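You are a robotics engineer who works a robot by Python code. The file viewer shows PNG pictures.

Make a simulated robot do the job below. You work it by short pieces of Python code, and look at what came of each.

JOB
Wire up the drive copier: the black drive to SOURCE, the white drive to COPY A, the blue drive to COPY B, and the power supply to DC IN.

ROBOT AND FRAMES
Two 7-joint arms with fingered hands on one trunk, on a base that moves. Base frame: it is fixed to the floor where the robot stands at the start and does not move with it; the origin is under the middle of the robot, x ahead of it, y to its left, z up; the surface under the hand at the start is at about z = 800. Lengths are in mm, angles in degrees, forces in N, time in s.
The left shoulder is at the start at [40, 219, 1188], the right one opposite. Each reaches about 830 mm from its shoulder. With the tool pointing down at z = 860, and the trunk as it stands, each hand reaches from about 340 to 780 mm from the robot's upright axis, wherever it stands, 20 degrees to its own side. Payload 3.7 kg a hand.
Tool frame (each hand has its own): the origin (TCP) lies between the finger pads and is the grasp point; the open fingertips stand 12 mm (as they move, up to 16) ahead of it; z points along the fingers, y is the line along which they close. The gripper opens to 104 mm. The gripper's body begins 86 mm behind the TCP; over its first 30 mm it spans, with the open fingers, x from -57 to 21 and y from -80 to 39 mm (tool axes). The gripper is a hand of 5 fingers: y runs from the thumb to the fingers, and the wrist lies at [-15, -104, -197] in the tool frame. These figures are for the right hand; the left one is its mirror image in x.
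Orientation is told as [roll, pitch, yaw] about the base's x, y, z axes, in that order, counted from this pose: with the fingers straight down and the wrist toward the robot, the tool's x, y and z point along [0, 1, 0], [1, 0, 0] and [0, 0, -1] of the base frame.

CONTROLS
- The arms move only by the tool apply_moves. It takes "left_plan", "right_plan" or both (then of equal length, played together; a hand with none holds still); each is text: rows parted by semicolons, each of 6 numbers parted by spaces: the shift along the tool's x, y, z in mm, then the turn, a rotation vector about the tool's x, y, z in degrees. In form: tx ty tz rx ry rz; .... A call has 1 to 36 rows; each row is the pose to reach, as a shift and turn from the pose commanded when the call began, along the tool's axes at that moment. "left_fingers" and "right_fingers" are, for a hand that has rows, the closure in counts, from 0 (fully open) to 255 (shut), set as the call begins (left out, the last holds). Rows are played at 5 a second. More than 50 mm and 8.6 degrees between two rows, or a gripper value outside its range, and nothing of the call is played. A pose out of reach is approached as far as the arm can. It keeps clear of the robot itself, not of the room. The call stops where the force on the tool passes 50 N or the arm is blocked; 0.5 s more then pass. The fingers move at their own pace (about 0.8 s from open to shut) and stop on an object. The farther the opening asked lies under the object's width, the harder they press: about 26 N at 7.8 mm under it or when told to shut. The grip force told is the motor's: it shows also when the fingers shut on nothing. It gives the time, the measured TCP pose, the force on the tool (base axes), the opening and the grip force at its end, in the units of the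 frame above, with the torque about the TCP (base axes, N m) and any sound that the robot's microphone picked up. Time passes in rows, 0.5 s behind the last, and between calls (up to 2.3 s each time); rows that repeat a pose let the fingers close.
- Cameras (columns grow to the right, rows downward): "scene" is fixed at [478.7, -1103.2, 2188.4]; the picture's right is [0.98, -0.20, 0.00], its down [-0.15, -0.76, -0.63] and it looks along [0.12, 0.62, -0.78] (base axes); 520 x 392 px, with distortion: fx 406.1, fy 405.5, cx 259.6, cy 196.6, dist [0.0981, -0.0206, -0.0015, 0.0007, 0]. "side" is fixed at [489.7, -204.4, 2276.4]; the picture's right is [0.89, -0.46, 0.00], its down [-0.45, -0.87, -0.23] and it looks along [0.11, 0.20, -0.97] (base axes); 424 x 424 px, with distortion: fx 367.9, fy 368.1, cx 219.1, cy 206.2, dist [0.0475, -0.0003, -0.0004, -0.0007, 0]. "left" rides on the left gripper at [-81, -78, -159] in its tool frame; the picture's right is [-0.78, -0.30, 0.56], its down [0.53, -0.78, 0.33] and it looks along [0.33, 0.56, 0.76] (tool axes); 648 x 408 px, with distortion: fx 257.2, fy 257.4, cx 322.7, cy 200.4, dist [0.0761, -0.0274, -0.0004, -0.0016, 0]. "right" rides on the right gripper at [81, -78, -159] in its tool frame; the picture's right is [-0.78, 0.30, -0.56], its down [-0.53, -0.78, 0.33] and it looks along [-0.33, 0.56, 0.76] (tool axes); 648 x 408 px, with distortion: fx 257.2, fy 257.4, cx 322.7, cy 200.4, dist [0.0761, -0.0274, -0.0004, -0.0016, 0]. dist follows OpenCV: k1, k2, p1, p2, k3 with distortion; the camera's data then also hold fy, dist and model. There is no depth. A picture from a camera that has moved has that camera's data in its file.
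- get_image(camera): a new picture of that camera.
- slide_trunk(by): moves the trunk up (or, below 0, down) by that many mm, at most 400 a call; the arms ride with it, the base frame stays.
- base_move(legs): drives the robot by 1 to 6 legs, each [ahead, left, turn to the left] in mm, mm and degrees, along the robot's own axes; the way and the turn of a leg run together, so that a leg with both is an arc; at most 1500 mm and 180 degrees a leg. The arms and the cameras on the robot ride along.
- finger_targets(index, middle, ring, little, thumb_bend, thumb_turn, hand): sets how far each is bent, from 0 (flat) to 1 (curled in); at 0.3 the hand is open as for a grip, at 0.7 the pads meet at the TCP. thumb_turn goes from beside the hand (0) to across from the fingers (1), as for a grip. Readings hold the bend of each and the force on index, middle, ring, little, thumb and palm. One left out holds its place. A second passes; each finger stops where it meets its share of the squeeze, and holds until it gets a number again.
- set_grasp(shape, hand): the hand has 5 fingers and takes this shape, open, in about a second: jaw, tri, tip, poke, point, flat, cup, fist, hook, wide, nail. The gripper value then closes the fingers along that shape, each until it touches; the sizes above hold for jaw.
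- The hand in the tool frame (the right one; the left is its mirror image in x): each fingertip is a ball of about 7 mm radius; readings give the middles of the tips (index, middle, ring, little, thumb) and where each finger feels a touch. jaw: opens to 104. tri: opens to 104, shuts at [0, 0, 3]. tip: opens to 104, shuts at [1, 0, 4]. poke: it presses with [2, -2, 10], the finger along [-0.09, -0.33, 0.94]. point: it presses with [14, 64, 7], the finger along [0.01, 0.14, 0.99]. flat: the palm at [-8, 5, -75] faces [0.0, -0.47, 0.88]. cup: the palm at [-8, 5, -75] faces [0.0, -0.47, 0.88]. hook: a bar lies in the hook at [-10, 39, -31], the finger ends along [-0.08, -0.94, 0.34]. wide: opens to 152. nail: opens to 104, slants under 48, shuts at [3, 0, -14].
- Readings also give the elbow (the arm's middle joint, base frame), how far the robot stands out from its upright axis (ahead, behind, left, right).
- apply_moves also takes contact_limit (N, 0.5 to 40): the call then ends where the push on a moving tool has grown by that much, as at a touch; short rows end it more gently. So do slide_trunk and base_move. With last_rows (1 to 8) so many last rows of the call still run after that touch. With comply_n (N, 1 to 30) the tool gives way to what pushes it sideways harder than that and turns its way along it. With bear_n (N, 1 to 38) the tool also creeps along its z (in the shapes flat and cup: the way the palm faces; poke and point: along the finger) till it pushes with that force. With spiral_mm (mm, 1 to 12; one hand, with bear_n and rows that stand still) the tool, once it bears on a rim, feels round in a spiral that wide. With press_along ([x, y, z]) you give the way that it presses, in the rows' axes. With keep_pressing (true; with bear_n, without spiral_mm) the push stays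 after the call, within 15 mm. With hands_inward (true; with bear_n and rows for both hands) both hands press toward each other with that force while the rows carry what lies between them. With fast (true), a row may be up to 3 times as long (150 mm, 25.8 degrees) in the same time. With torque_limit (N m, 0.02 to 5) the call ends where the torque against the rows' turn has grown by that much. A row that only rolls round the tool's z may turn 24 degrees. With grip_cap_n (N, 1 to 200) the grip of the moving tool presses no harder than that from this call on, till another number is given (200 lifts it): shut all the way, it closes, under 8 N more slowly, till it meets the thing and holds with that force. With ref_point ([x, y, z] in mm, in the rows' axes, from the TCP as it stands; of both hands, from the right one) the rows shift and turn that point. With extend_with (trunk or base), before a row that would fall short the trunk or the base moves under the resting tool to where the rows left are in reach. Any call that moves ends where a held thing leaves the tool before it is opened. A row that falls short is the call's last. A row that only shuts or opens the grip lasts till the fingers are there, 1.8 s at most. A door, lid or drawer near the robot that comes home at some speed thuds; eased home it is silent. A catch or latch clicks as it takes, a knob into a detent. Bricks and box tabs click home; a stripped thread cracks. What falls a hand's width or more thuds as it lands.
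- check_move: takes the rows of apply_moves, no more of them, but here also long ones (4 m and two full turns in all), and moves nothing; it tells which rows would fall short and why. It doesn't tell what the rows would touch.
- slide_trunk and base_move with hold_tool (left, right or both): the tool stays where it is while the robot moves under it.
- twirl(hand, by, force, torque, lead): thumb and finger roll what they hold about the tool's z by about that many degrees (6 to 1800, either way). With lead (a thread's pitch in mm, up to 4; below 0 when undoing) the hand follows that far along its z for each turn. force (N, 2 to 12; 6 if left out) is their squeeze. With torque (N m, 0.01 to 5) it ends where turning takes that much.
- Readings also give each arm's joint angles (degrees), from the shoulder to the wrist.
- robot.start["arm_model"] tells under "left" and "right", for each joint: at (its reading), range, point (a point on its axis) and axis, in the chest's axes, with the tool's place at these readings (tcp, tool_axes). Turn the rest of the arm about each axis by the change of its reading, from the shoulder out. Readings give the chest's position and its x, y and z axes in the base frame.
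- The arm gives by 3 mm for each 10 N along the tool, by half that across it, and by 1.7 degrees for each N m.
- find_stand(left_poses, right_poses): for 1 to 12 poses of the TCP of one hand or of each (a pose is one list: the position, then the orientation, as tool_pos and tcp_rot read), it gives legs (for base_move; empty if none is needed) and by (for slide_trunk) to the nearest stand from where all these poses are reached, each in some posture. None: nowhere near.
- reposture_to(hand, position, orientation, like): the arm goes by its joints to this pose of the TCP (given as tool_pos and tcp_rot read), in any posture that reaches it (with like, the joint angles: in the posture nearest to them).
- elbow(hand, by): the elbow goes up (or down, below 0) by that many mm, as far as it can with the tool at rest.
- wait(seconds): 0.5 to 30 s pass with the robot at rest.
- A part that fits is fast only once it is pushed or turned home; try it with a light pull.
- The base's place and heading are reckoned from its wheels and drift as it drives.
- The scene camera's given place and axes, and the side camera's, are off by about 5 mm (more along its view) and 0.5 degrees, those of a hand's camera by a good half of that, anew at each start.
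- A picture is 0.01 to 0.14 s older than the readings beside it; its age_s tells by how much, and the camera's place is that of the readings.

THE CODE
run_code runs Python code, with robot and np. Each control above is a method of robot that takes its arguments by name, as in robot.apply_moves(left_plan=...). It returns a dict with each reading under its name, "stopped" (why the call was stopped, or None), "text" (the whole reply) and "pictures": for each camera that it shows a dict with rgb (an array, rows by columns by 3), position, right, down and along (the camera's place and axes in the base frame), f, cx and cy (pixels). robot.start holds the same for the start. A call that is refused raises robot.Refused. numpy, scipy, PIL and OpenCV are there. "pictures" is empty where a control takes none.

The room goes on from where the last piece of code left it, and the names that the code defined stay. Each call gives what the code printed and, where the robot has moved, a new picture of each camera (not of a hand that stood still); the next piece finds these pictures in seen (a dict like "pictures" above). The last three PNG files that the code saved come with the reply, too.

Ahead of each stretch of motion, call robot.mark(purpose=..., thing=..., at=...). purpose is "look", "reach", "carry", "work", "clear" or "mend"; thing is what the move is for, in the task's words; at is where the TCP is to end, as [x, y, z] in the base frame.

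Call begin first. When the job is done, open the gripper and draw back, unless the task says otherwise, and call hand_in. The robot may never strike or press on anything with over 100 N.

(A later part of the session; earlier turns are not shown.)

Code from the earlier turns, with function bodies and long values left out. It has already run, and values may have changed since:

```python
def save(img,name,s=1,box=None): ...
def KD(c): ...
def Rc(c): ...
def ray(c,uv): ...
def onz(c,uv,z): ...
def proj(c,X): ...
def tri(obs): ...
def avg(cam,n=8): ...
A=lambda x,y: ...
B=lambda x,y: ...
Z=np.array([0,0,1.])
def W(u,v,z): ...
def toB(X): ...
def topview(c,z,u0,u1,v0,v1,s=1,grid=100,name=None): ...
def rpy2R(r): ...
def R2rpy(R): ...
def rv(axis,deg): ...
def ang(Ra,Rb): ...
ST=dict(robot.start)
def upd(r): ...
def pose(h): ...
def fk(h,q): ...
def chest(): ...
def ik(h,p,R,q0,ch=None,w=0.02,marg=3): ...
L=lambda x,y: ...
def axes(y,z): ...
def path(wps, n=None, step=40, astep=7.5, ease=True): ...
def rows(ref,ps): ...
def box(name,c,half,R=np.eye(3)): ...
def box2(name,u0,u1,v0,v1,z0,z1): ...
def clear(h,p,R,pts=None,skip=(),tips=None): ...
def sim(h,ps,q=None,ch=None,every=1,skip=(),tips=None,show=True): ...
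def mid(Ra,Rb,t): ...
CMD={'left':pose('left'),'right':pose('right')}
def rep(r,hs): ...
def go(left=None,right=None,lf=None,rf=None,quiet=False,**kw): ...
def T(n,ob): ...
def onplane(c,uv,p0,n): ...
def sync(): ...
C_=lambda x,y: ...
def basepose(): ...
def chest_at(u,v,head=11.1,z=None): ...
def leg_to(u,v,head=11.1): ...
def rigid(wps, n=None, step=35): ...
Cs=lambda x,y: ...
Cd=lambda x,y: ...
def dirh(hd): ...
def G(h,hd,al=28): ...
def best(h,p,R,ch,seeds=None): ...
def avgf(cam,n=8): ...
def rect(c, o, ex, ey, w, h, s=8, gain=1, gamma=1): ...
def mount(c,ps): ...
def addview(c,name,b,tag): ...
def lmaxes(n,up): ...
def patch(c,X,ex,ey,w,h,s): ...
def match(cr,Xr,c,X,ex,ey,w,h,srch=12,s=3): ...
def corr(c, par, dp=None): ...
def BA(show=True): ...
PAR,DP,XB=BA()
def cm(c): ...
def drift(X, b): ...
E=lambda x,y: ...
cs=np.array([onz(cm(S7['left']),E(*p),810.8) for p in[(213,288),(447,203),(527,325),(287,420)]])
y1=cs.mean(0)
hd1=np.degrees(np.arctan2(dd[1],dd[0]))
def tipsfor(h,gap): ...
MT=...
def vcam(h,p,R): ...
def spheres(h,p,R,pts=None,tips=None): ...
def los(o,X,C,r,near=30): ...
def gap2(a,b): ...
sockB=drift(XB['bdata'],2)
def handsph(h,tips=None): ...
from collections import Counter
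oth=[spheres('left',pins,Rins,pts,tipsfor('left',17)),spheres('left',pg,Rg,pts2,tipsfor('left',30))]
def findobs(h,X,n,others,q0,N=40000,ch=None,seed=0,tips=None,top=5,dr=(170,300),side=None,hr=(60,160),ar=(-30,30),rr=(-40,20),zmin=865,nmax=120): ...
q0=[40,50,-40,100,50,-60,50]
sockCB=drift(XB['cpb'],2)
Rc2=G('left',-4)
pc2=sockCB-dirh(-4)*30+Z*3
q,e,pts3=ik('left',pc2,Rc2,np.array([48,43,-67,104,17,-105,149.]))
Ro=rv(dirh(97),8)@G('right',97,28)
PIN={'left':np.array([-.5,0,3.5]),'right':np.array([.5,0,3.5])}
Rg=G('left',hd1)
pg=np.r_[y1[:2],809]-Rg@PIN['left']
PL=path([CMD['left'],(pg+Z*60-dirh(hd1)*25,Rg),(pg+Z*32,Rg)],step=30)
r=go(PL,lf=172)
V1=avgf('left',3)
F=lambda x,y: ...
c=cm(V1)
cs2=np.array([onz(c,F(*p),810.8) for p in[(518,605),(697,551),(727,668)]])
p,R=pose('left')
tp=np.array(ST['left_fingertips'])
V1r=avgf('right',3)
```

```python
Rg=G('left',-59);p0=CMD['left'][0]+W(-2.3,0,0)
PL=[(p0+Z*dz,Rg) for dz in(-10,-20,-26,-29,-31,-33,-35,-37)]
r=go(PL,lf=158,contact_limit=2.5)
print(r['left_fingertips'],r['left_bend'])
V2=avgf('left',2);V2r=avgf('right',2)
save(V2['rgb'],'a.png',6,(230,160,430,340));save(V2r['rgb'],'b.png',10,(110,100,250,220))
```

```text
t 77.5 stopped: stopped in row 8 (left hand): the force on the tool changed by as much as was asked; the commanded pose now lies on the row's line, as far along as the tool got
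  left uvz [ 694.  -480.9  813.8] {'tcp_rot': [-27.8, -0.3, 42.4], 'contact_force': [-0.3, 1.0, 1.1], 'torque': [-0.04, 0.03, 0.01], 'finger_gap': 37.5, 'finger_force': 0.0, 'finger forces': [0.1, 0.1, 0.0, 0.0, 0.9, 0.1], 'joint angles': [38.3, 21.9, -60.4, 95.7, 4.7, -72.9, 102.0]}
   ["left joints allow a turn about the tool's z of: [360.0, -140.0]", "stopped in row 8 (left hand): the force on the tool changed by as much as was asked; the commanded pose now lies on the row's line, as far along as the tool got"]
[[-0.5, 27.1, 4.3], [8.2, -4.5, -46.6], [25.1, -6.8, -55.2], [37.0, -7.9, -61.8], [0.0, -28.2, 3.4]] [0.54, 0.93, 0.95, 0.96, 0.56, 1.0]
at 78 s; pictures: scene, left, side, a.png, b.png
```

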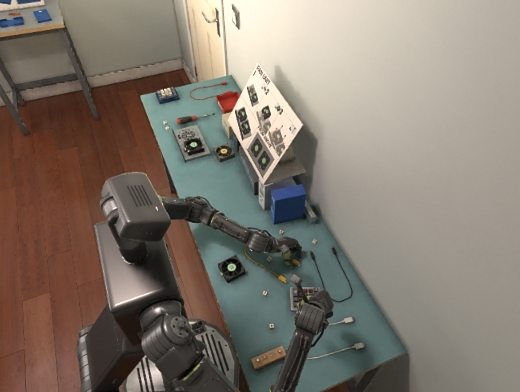

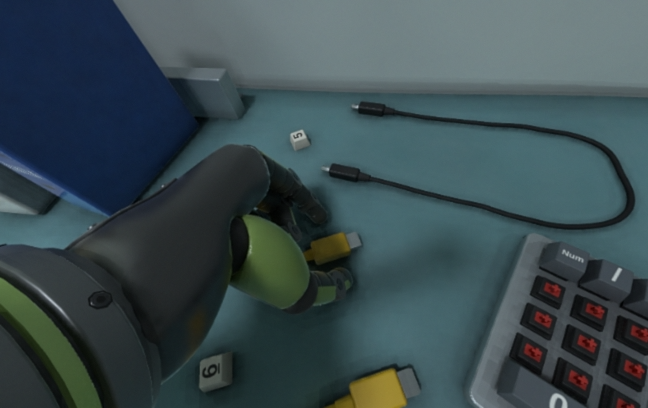

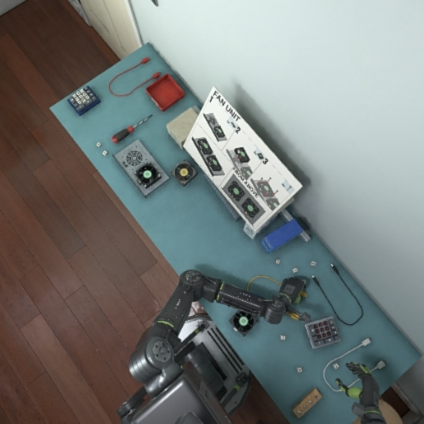

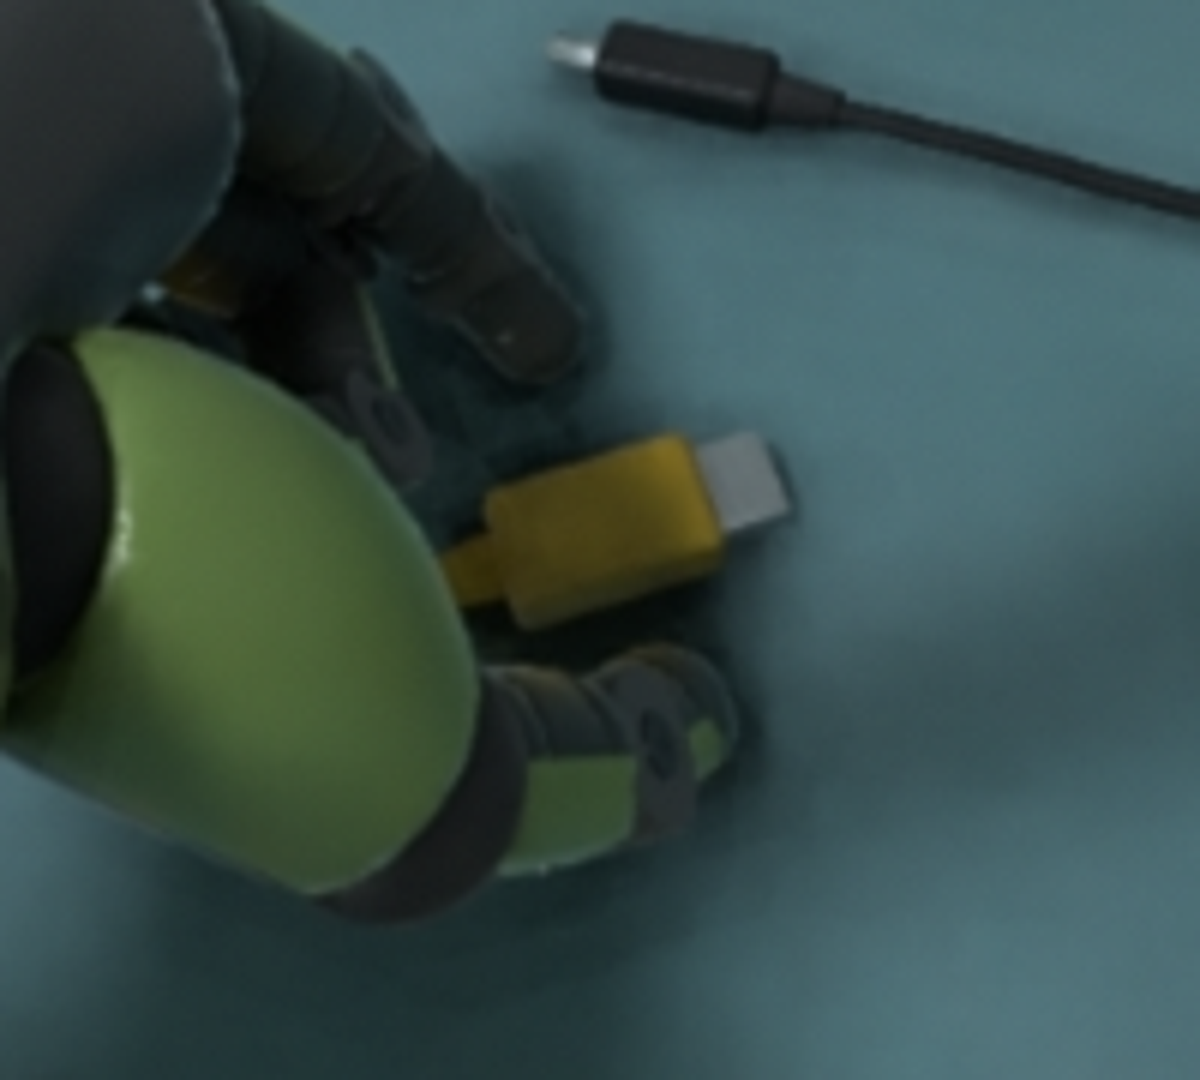

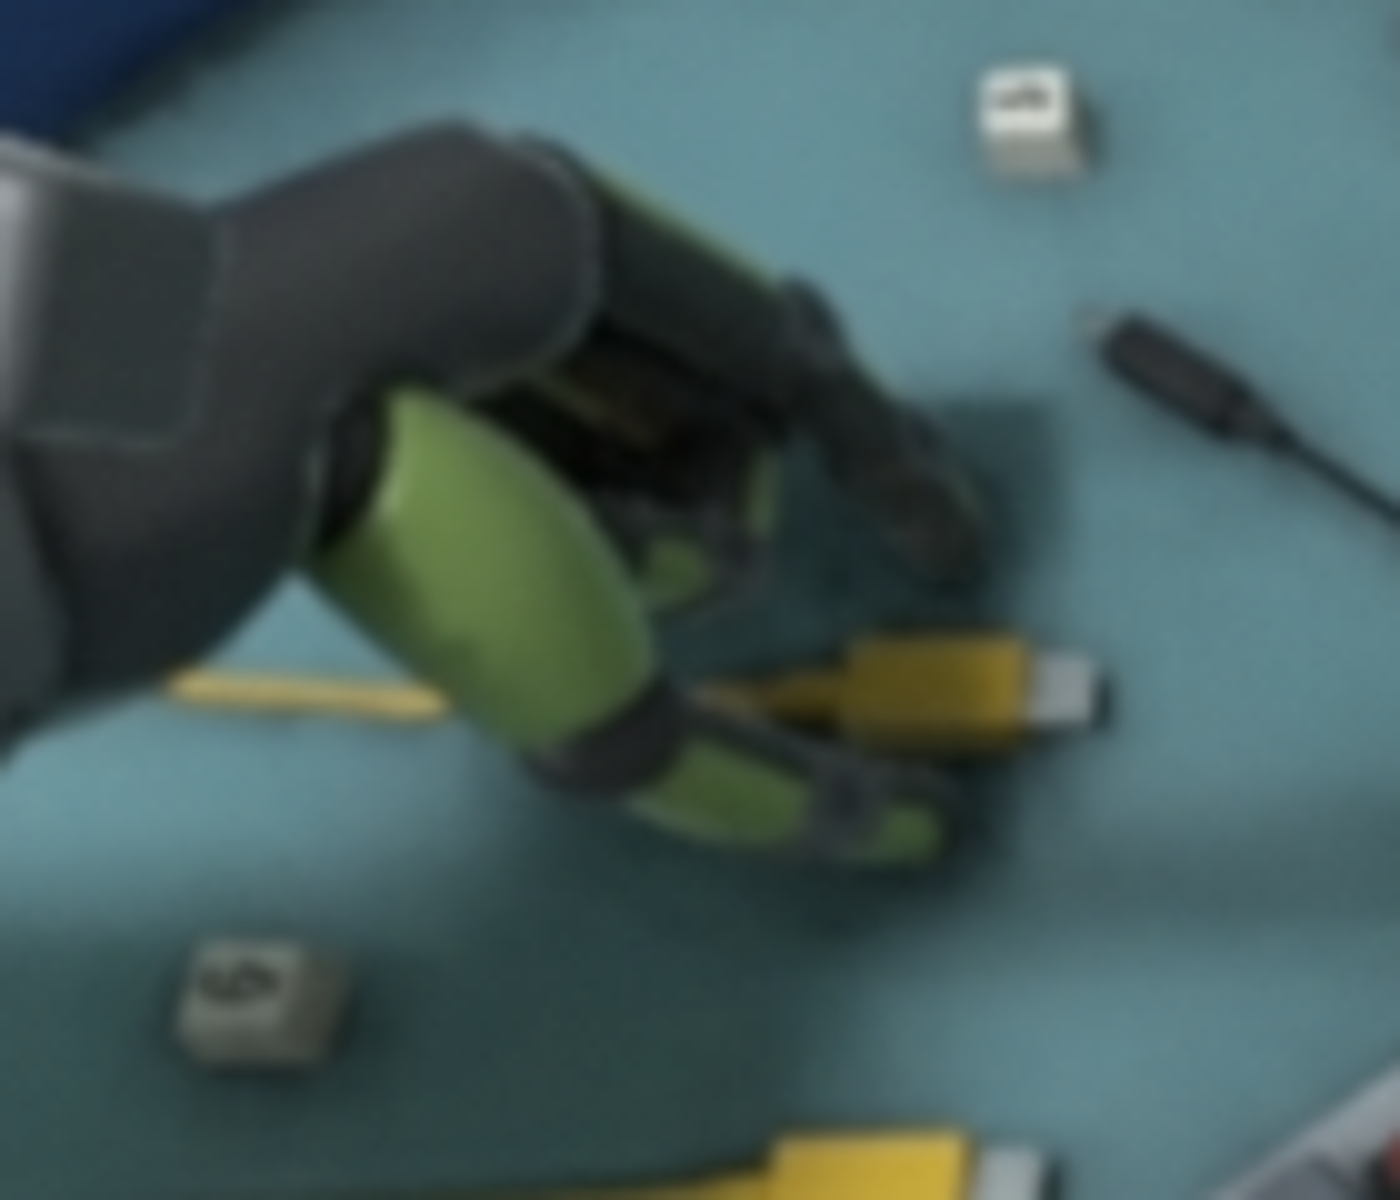

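```python
p0,Rg=CMD['left']
r=go([(p0-Z*.3,Rg)]*2,lf=255)
print(r['left_fingertips'],r['left_bend']); print([l for l in r['text'].split('\n') if 'touch' in l or 'feel' in l])
V3=avgf('left',2);V3r=avgf('right',2)
print(r['text'])
save(V3['rgb'],'a.png',10,(270,200,390,300));save(V3r['rgb'],'b.png',10,(110,100,250,220))
```

```text
t 79.4 stopped: None
  left uvz [ 694.2 -480.5  813.5] {'tcp_rot': [-27.8, -0.3, 42.4], 'contact_force': [0.0, 0.4, 0.7], 'torque': [-0.01, 0.01, 0.01], 'finger_gap': 9.9, 'finger_force': 12.0, 'finger forces': [12.2, 0.1, 0.0, 0.1, 13.1, 0.0], 'joint angles': [38.3, 21.9, -60.4, 95.7, 4.6, -72.8, 102.1]}
   ["left joints allow a turn about the tool's z of: [360.0, -140.0]"]
[[-1.0, 11.3, 4.4], [9.1, -2.5, -54.2], [25.1, -6.8, -60.7], [36.5, -8.2, -67.1], [0.4, -15.9, 3.6]] [0.66, 0.97, 0.99, 1.0, 0.64, 1.0]
['left_touch: [[-1.1, 6.5, 3.8], -, -, -, [0.3, -10.7, 3.9]]']
time: 79.4
left_tool_pos: [773.7, -337.9, 813.5]
left_tcp_rot: [-27.8, -0.3, 42.4]
left_contact_force: [0.0, 0.4, 0.7]
left_torque: [-0.01, 0.01, 0.01]
left_finger_gap: 9.9
left_finger_force: 12.0
left_shape: tip
left_bend: [0.66, 0.97, 0.99, 1.0, 0.64, 1.0]
left_finger forces: [12.2, 0.1, 0.0, 0.1, 13.1, 0.0]
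left_fingertips: [[-1.0, 11.3, 4.4], [9.1, -2.5, -54.2], [25.1, -6.8, -60.7], [36.5, -8.2, -67.1], [0.4, -15.9, 3.6]]
left_touch: [[-1.1, 6.5, 3.8], -, -, -, [0.3, -10.7, 3.9]]
left_joint angles: [38.3, 21.9, -60.4, 95.7, 4.6, -72.8, 102.1]
left_elbow: [413.3, -129.8, 962.0]
right_tool_pos: [727.8, -592.3, 1009.7]
right_tcp_rot: [28.0, 8.0, 18.4]
right_contact_force: [-0.4, -0.1, 0.3]
right_torque: [0.02, 0.01, -0.01]
right_finger_gap: 42.0
right_finger_force: 0.0
right_shape: jaw
right_bend: [0.54, 0.54, 0.53, 0.53, 0.55, 1.0]
right_finger forces: [0.0, 0.1, 0.0, 0.0, 0.1, 0.0]
right_fingertips: [[6.0, 28.0, 4.4], [-11.3, 28.0, 4.1], [-28.3, 29.6, 0.4], [-43.4, 31.0, -11.5], [-0.2, -29.5, 3.0]]
right_joint angles: [43.9, 56.4, -30.6, 116.1, 75.6, -77.2, 47.6]
right_elbow: [509.7, -921.5, 1068.6]
left joints allow a turn about the tool's z of: [360.0, -140.0]
trunk travel left (down, up): [-426.0, 46.0]
robot x, y, heading: [244.6, -486.5, 11.1]
stands out: [578.0, 325.0, 394.0, 558.0]
chest position: [246.4, -489.4, 1188.4]
chest axes: [[0.9812, 0.193, -0.002], [-0.193, 0.9812, 0.001], [0.0022, -0.0006, 1.0]]
at 79 s; pictures: scene, left, side, a.png, b.png
```

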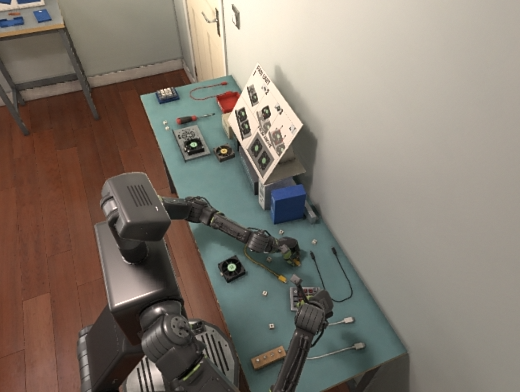

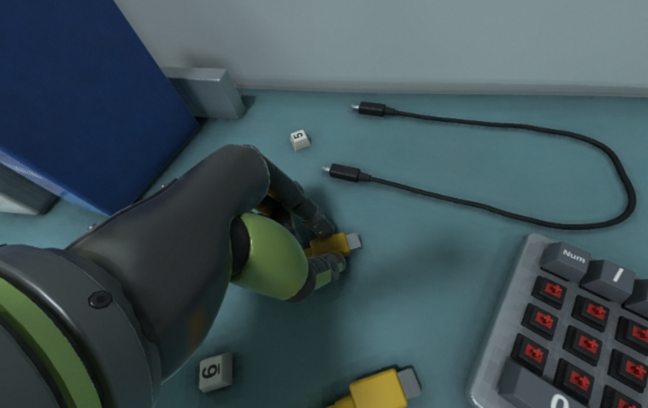

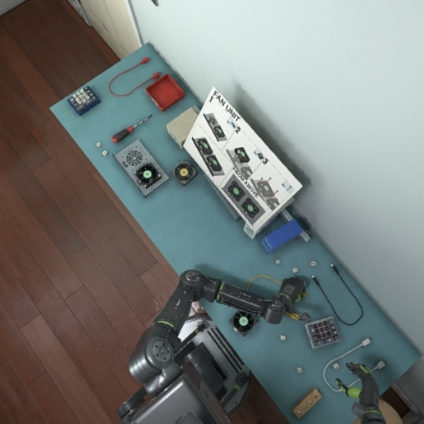

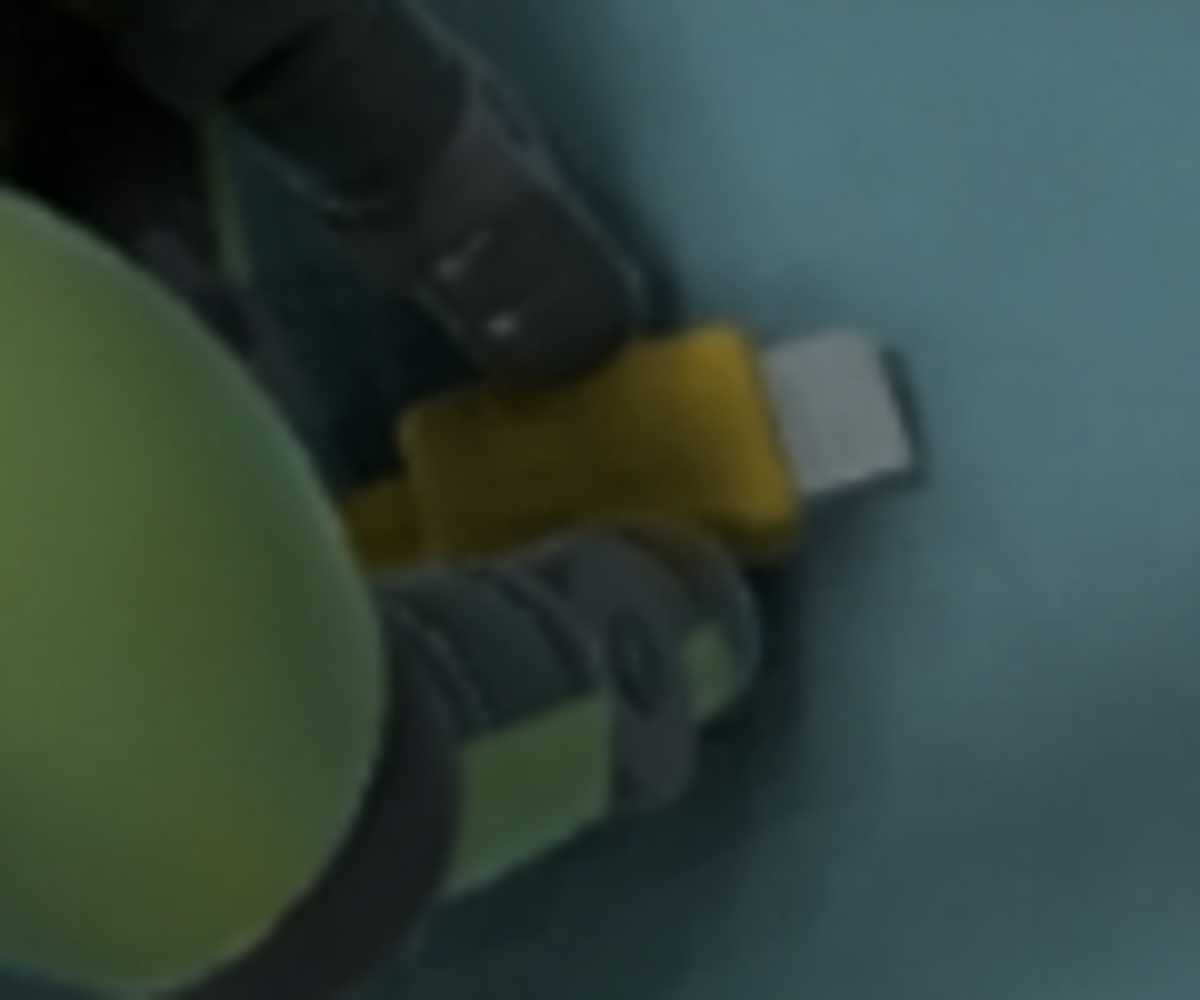

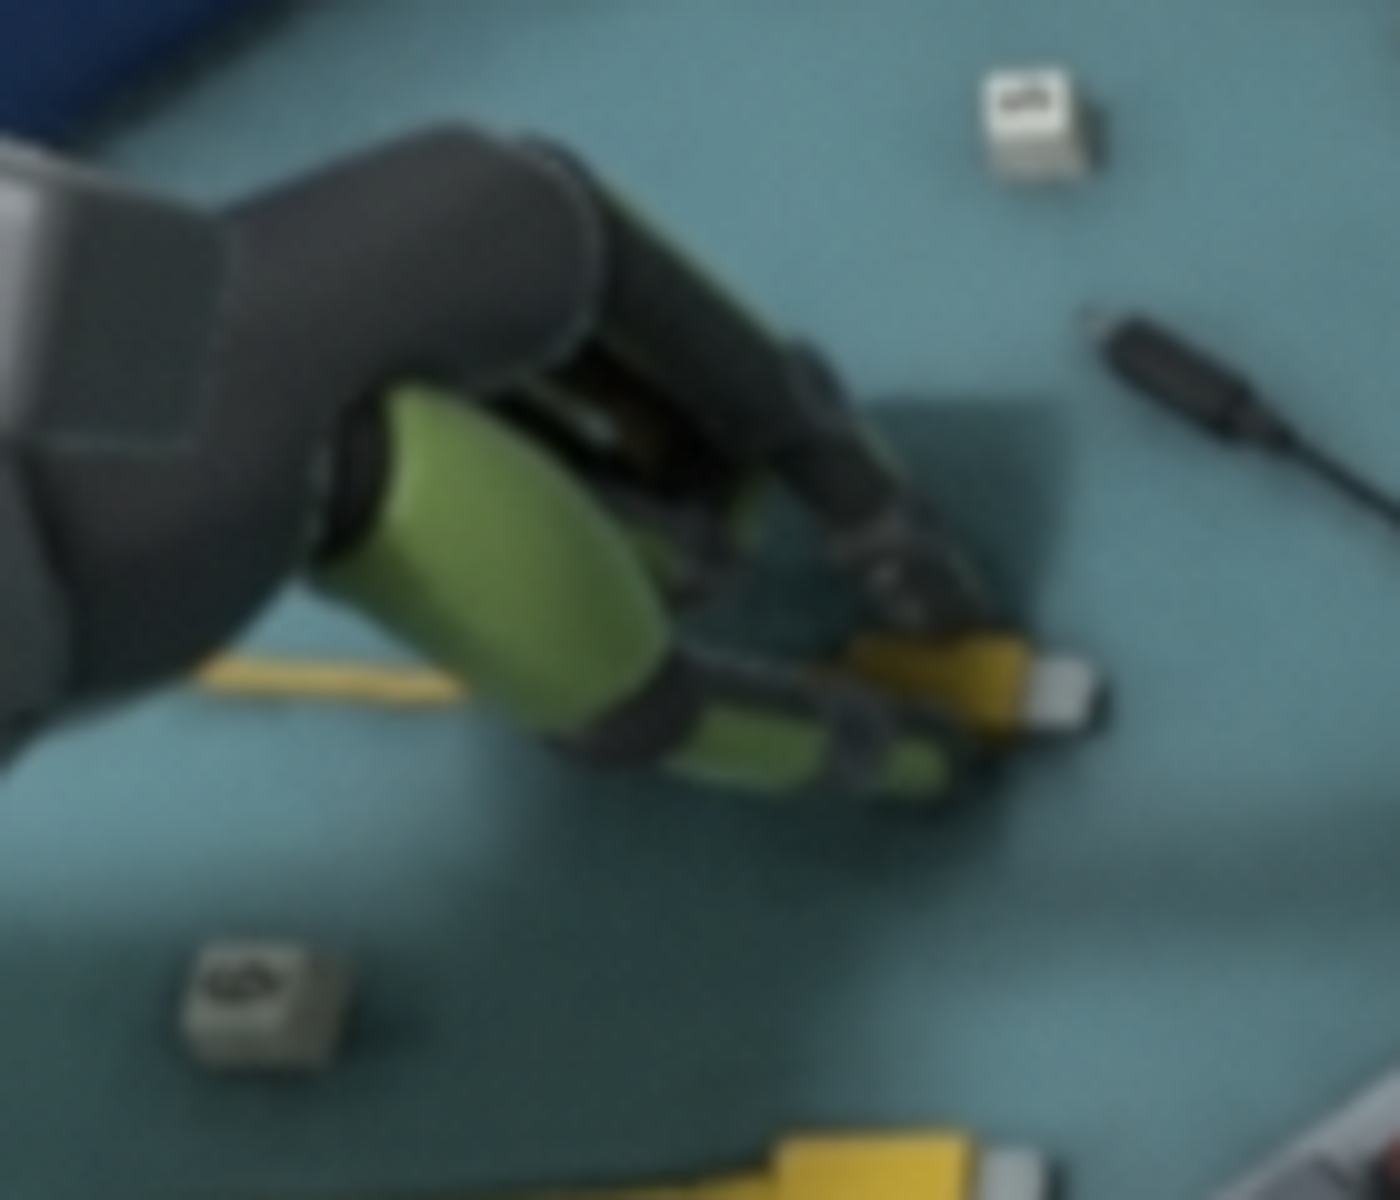

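```python
Fq=lambda x,y:(270+(x+.5)/10-.5,200+(y+.5)/10-.5)
c=cm(V3);p,R=CMD['left']
sh=np.array([onz(c,Fq(*q),808.5) for q in[(868,326),(915,468)]]);bd=np.array([onz(c,Fq(*q),810.8) for q in[(405,413),(735,323),(797,505)]])
print(toB(sh),toB(bd));tip=sh.mean(0)-Z*2.25;dd=toB(bd[1]-bd[0]);hdp=np.degrees(np.arctan2(dd[1],dd[0]));print(hdp)
pc=V3['position']-R@MT['left'][0];TIP=R.T@(tip-pc);print('tip in tool',TIP,toB(pc),toB(p))
Rins=G('left',-6)
def at_tip(X,R,T): return X-R@T
ppre=at_tip(sockB-dirh(-6)*22,Rins,TIP)
wl=[CMD['left'],(W(684,-468,858),mid(R,Rins,.08)),(W(635,-380,890),mid(R,Rins,.55)),(ppre+W(-12,-12,18),Rins),(ppre,Rins)]
PL=path(wl,step=25,astep=5);PR=path([CMD['right'],(W(607,-625,885),Ro)],n=len(PL))
sim('left',PL,every=3,skip=('bench',));sim('right',PR,every=6)
robot.mark(purpose='carry',thing='yellow data cable, first plug, to the blue drive',at=list(map(float,ppre)))
r=go(PL,PR)
print(r['left_fingertips'],[l for l in r['text'].split('\n') if 'touch' in l])
V4=avgf('left',3);V4r=avgf('right',3)
save(V4['rgb'],'a.png',8,(270,170,440,310));save(V4r['rgb'],'b.png',9,(0,0,170,140))
```

```text
[[ 710.4 -501.7  808.5]
 [ 699.7 -507.   808.5]] [[ 695.9 -468.9  810.8]
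 [ 707.7 -492.   810.8]
 [ 694.3 -499.4  810.8]]
-62.86157820088578
tip in tool [-20.   -2.2  16.5] [ 693.7 -481.5  811.5] [ 694.  -480.9  813.5]
l 0 [ 692. -478.  829.] [ 39.  22. -60.  97.   5. -76. 102.] err0.0 elb [ 382. -205.  963.] ('keypad', np.float64(94.0), 28)
l 3 [ 671. -451.  872.] [ 39.  23. -57. 107.   4. -91. 107.] err0.0 elb [ 380. -198.  965.] ('blue', np.float64(88.6), 3)
l 6 [ 641. -398.  889.] [  36.   26.  -53.  116.    0. -104.  115.] err0.0 elb [ 364. -181.  960.] ('blue', np.float64(76.9), 11)
l 9 [ 630. -336.  886.] [  32.   30.  -49.  118.   -2. -111.  121.] err0.0 elb [ 346. -162.  958.] ('blue', np.float64(51.0), 13)
l 12 [ 631. -269.  866.] [  29.   33.  -44.  114.   -2. -112.  127.] err0.0 elb [ 328. -145.  957.] ('blue', np.float64(47.2), 12)
l 14 [ 644. -253.  846.] [  28.   34.  -43.  109.   -2. -107.  128.] err0.0 elb [ 324. -142.  957.] ('white', np.float64(36.3), 13)
r 0 [ 600. -716. 1005.] [ 44.  55. -32. 116.  74. -77.  48.] err0.0 elb [  327. -1001.  1064.] ('keypad', np.float64(146.9), 20)
r 6 [ 603. -675.  951.] [ 40.  49. -37. 116.  64. -73.  51.] err0.0 elb [ 335. -979. 1033.] ('keypad', np.float64(90.7), 20)
r 12 [ 606. -634.  897.] [ 36.  43. -42. 113.  54. -69.  53.] err0.0 elb [ 340. -951. 1002.] ('keypad', np.float64(37.0), 20)
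r 14 [ 607. -625.  885.] [ 36.  41. -44. 112.  52. -68.  53.] err0.0 elb [ 341. -944.  995.] ('keypad', np.float64(24.9), 20)
t 80.8 stopped: stopped in row 5 (left hand): the held thing left the tool; the commanded pose is now the measured one
  left uvz [ 682.4 -467.9  858.3] {'tcp_rot': [-27.9, 0.2, 47.9], 'contact_force': [0.4, -0.6, -0.6], 'torque': [-0.03, 0.01, -0.02], 'finger_gap': 0.0, 'finger_force': 9.4, 'finger forces': [0.0, 0.0, 0.1, 0.1, 0.0, 0.0], 'joint angles': [38.8, 22.5, -56.6, 104.2, 5.1, -84.9, 103.3]}
  right uvz [ 602.6 -705.7  990.4] {'tcp_rot': [28.0, 8.0, 18.4], 'contact_force': [-1.1, 0.2, 0.2], 'torque': [0.0, -0.02, -0.01], 'finger_gap': 42.0, 'finger_force': 0.0, 'finger forces': [0.0, 0.0, 0.1, 0.0, 0.0, 0.1], 'joint angles': [42.5, 54.0, -32.8, 116.3, 71.5, -75.7, 49.0]}
   ["left joints allow a turn about the tool's z of: [360.0, -90.0]", "right joints allow a turn about the tool's z of: [170.0, -190.0]", 'stopped in row 5 (left hand): the held thing left the tool; the commanded pose is now the measured one']
[[-1.1, 5.3, 4.6], [9.2, -3.6, -47.1], [25.0, -6.5, -56.2], [35.7, -8.3, -61.4], [0.4, -7.8, 2.8]] []
at 81 s; pictures: scene, right, left, side, a.png, b.png
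```

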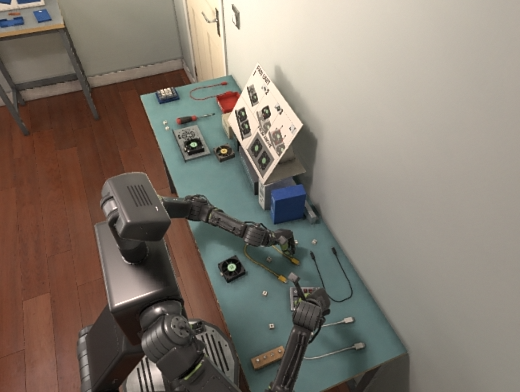

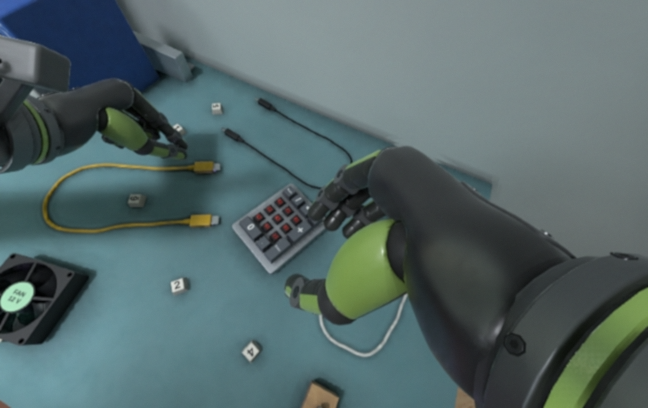

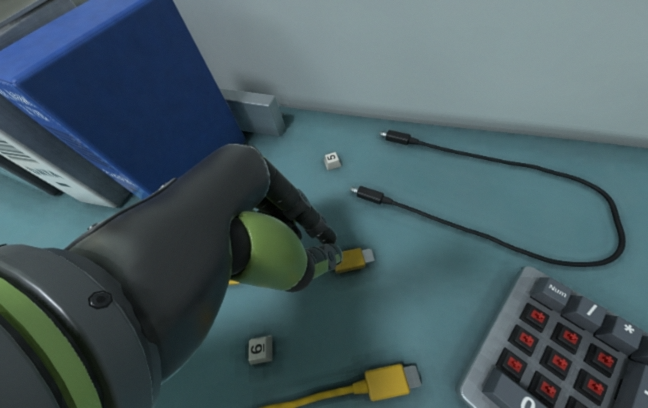

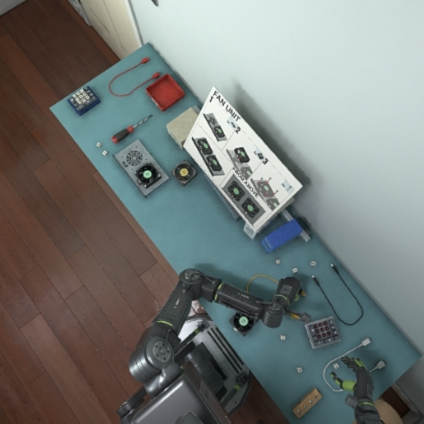

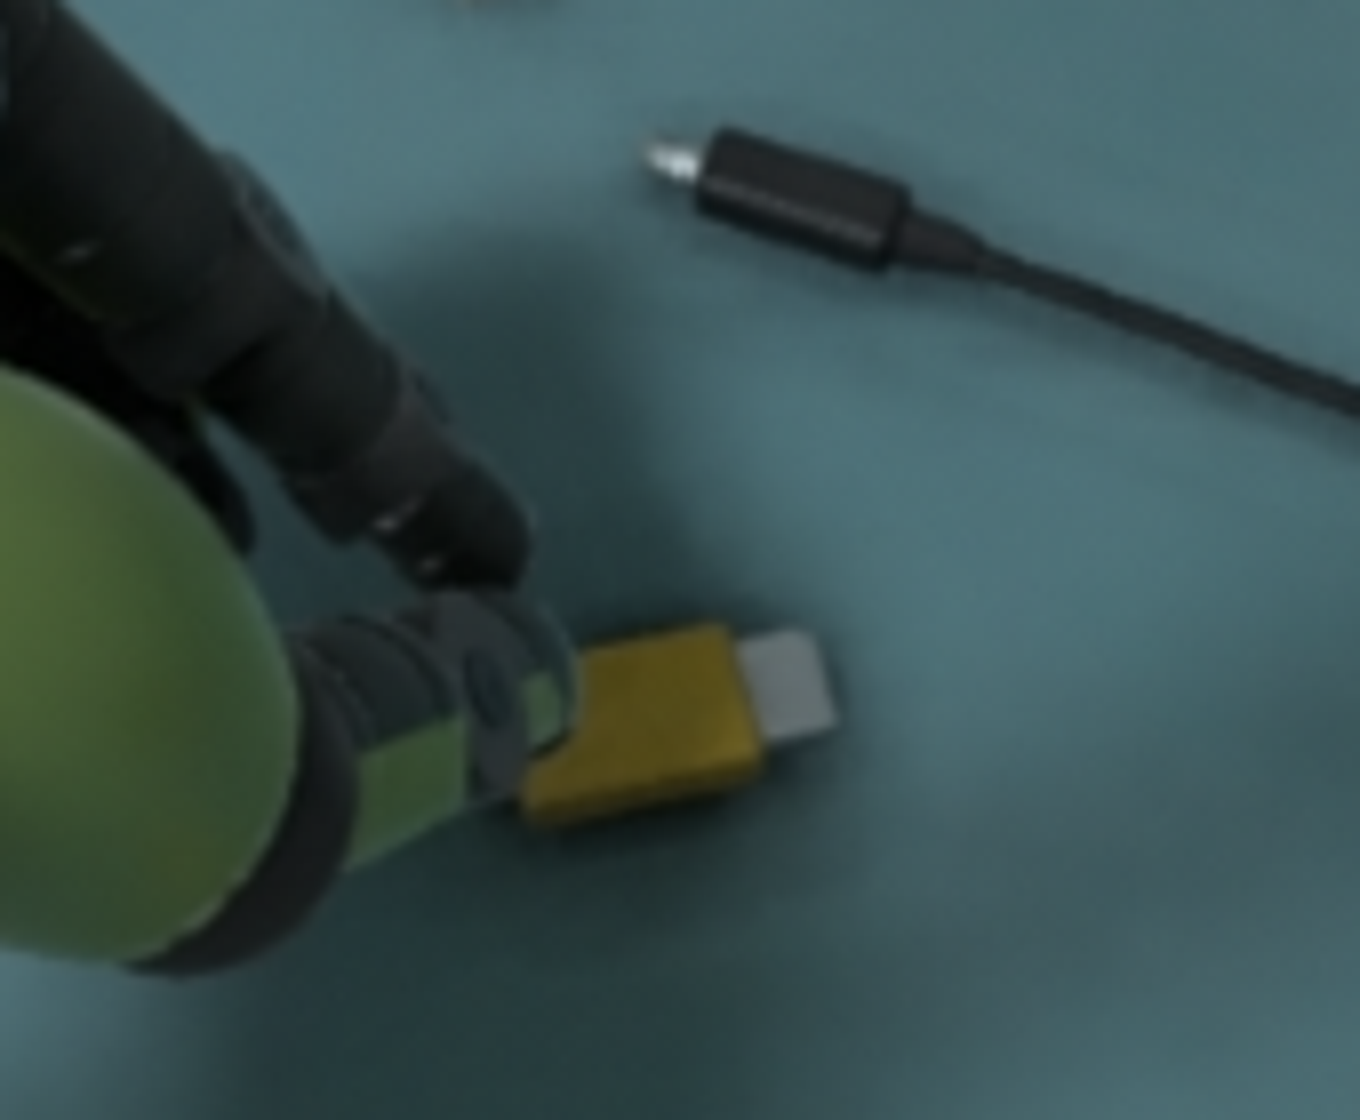

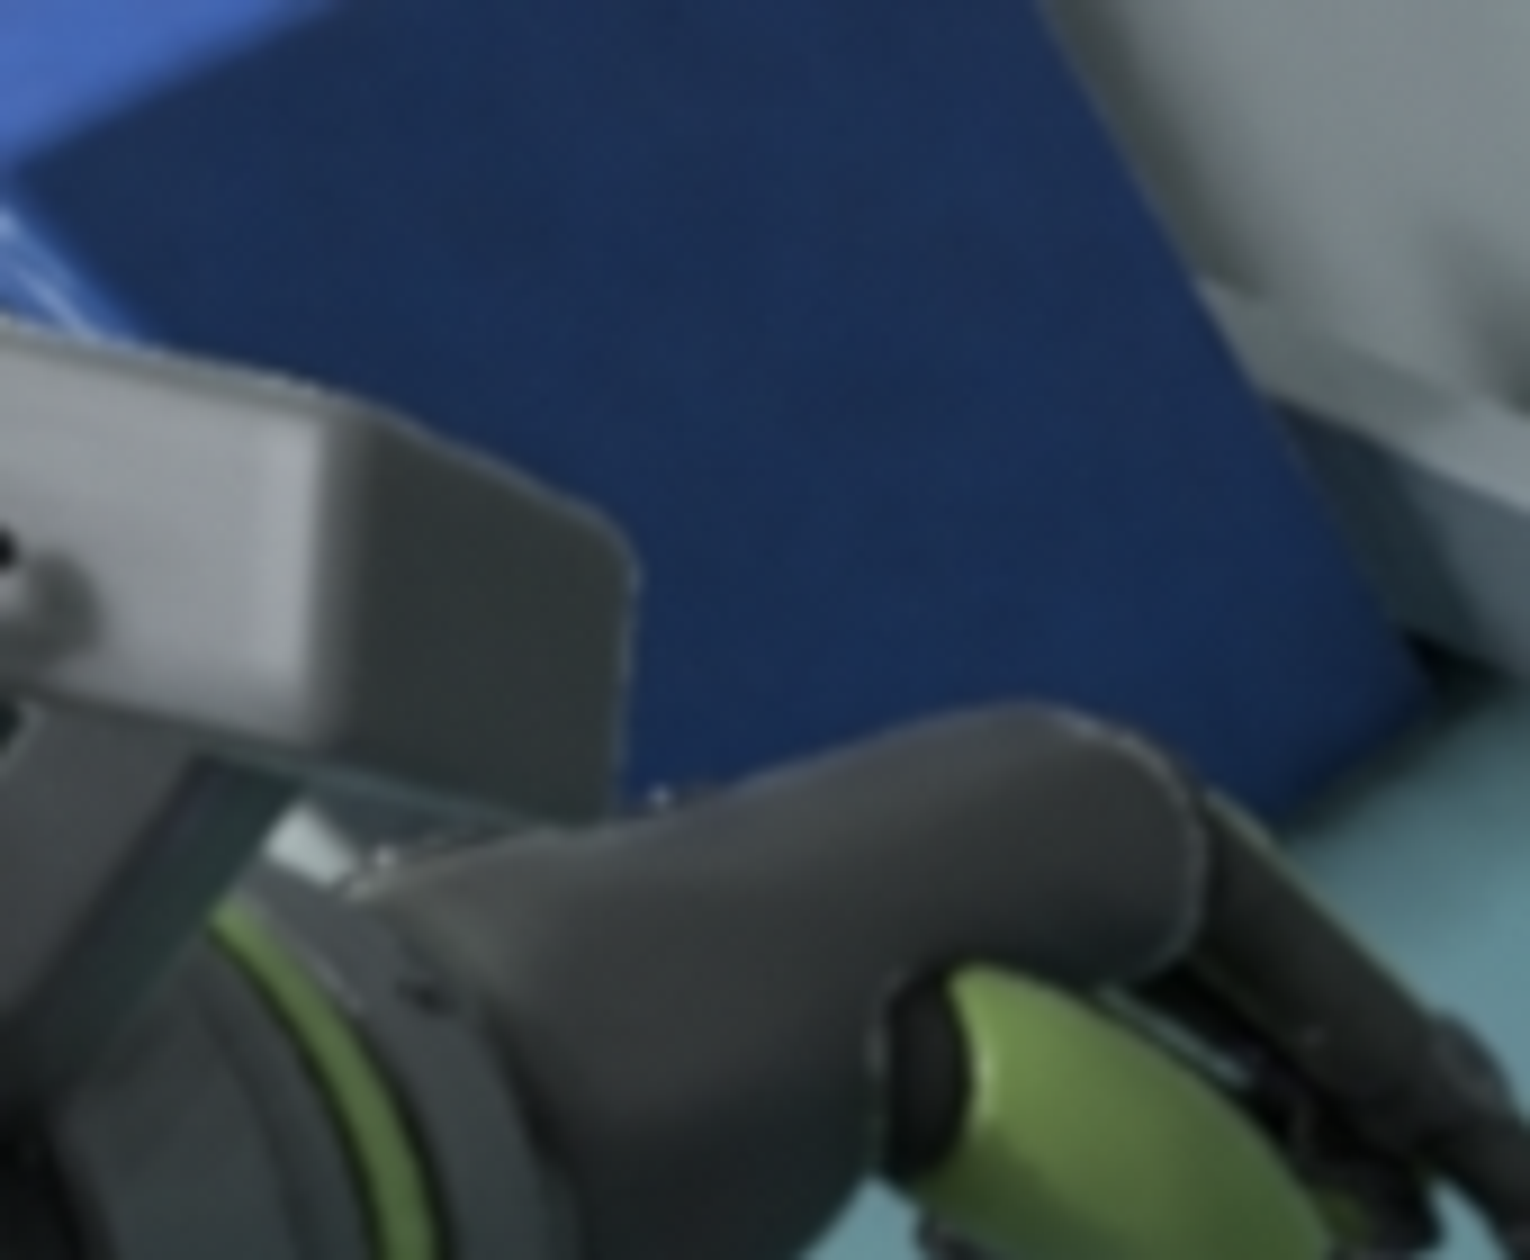

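```python
def touch(r): return [l for l in r['text'].split('\n') if '_touch' in l]
Fq=lambda x,y:(270+(x+.5)/8-.5,170+(y+.5)/8-.5)
c=cm(V4);bd=np.array([onz(c,Fq(*q),810.3) for q in[(728,622),(765,752),(522,800)]]);print(toB(bd))
y1=(bd[0]+bd[2])/2;dd=toB(bd[1]-bd[2]);print(toB(y1),np.degrees(np.arctan2(dd[1],dd[0])))
robot.mark(purpose='mend',thing='yellow data cable, first plug',at=list(map(float,y1)))
r=upd(robot.set_grasp(shape='nail',hand='left'))
Rg=G('left',-60,22);PINN={'left':np.array([-2.,0,-5]),'right':np.array([2.,0,-5])}
pg=np.r_[y1[:2],809]-dirh(-60)*2-Rg@PINN['left']
PL=path([CMD['left'],(pg+Z*22,Rg)],n=5)
r=go(PL+[PL[-1]],lf=182);print(r['left_fingertips'],r['left_bend'])
V1=avgf('left',2);V1r=avgf('right',2)
save(V1['rgb'],'a.png',10,(260,190,390,310));save(V1r['rgb'],'b.png',10,(100,80,240,200))
```

```text
[[ 708.1 -487.3  810.3]
 [ 694.5 -495.1  810.3]
 [ 681.2 -470.8  810.3]]
[ 694.7 -479.1  810.3] -61.45776502863753
t 83.4 stopped: None
  left uvz [ 693.5 -476.5  827.9] {'tcp_rot': [-22.0, -0.1, 41.0], 'contact_force': [0.1, -0.5, -0.1], 'torque': [0.0, 0.01, -0.01], 'finger_gap': 28.7, 'finger_force': 0.1, 'finger forces': [0.1, 0.0, 0.0, 0.1, 0.0, 0.0], 'joint angles': [41.0, 20.4, -59.2, 96.0, 8.0, -79.7, 95.6]}
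   ["left joints allow a turn about the tool's z of: [360.0, -130.0]"]
[[-2.4, 18.8, -15.2], [9.1, -3.8, -48.4], [25.0, -6.5, -56.2], [35.7, -8.3, -61.4], [-2.1, -22.0, -16.0]] [0.72, 0.93, 0.95, 0.97, 0.5, 1.0]
at 83 s; pictures: scene, left, side, a.png, b.png
```

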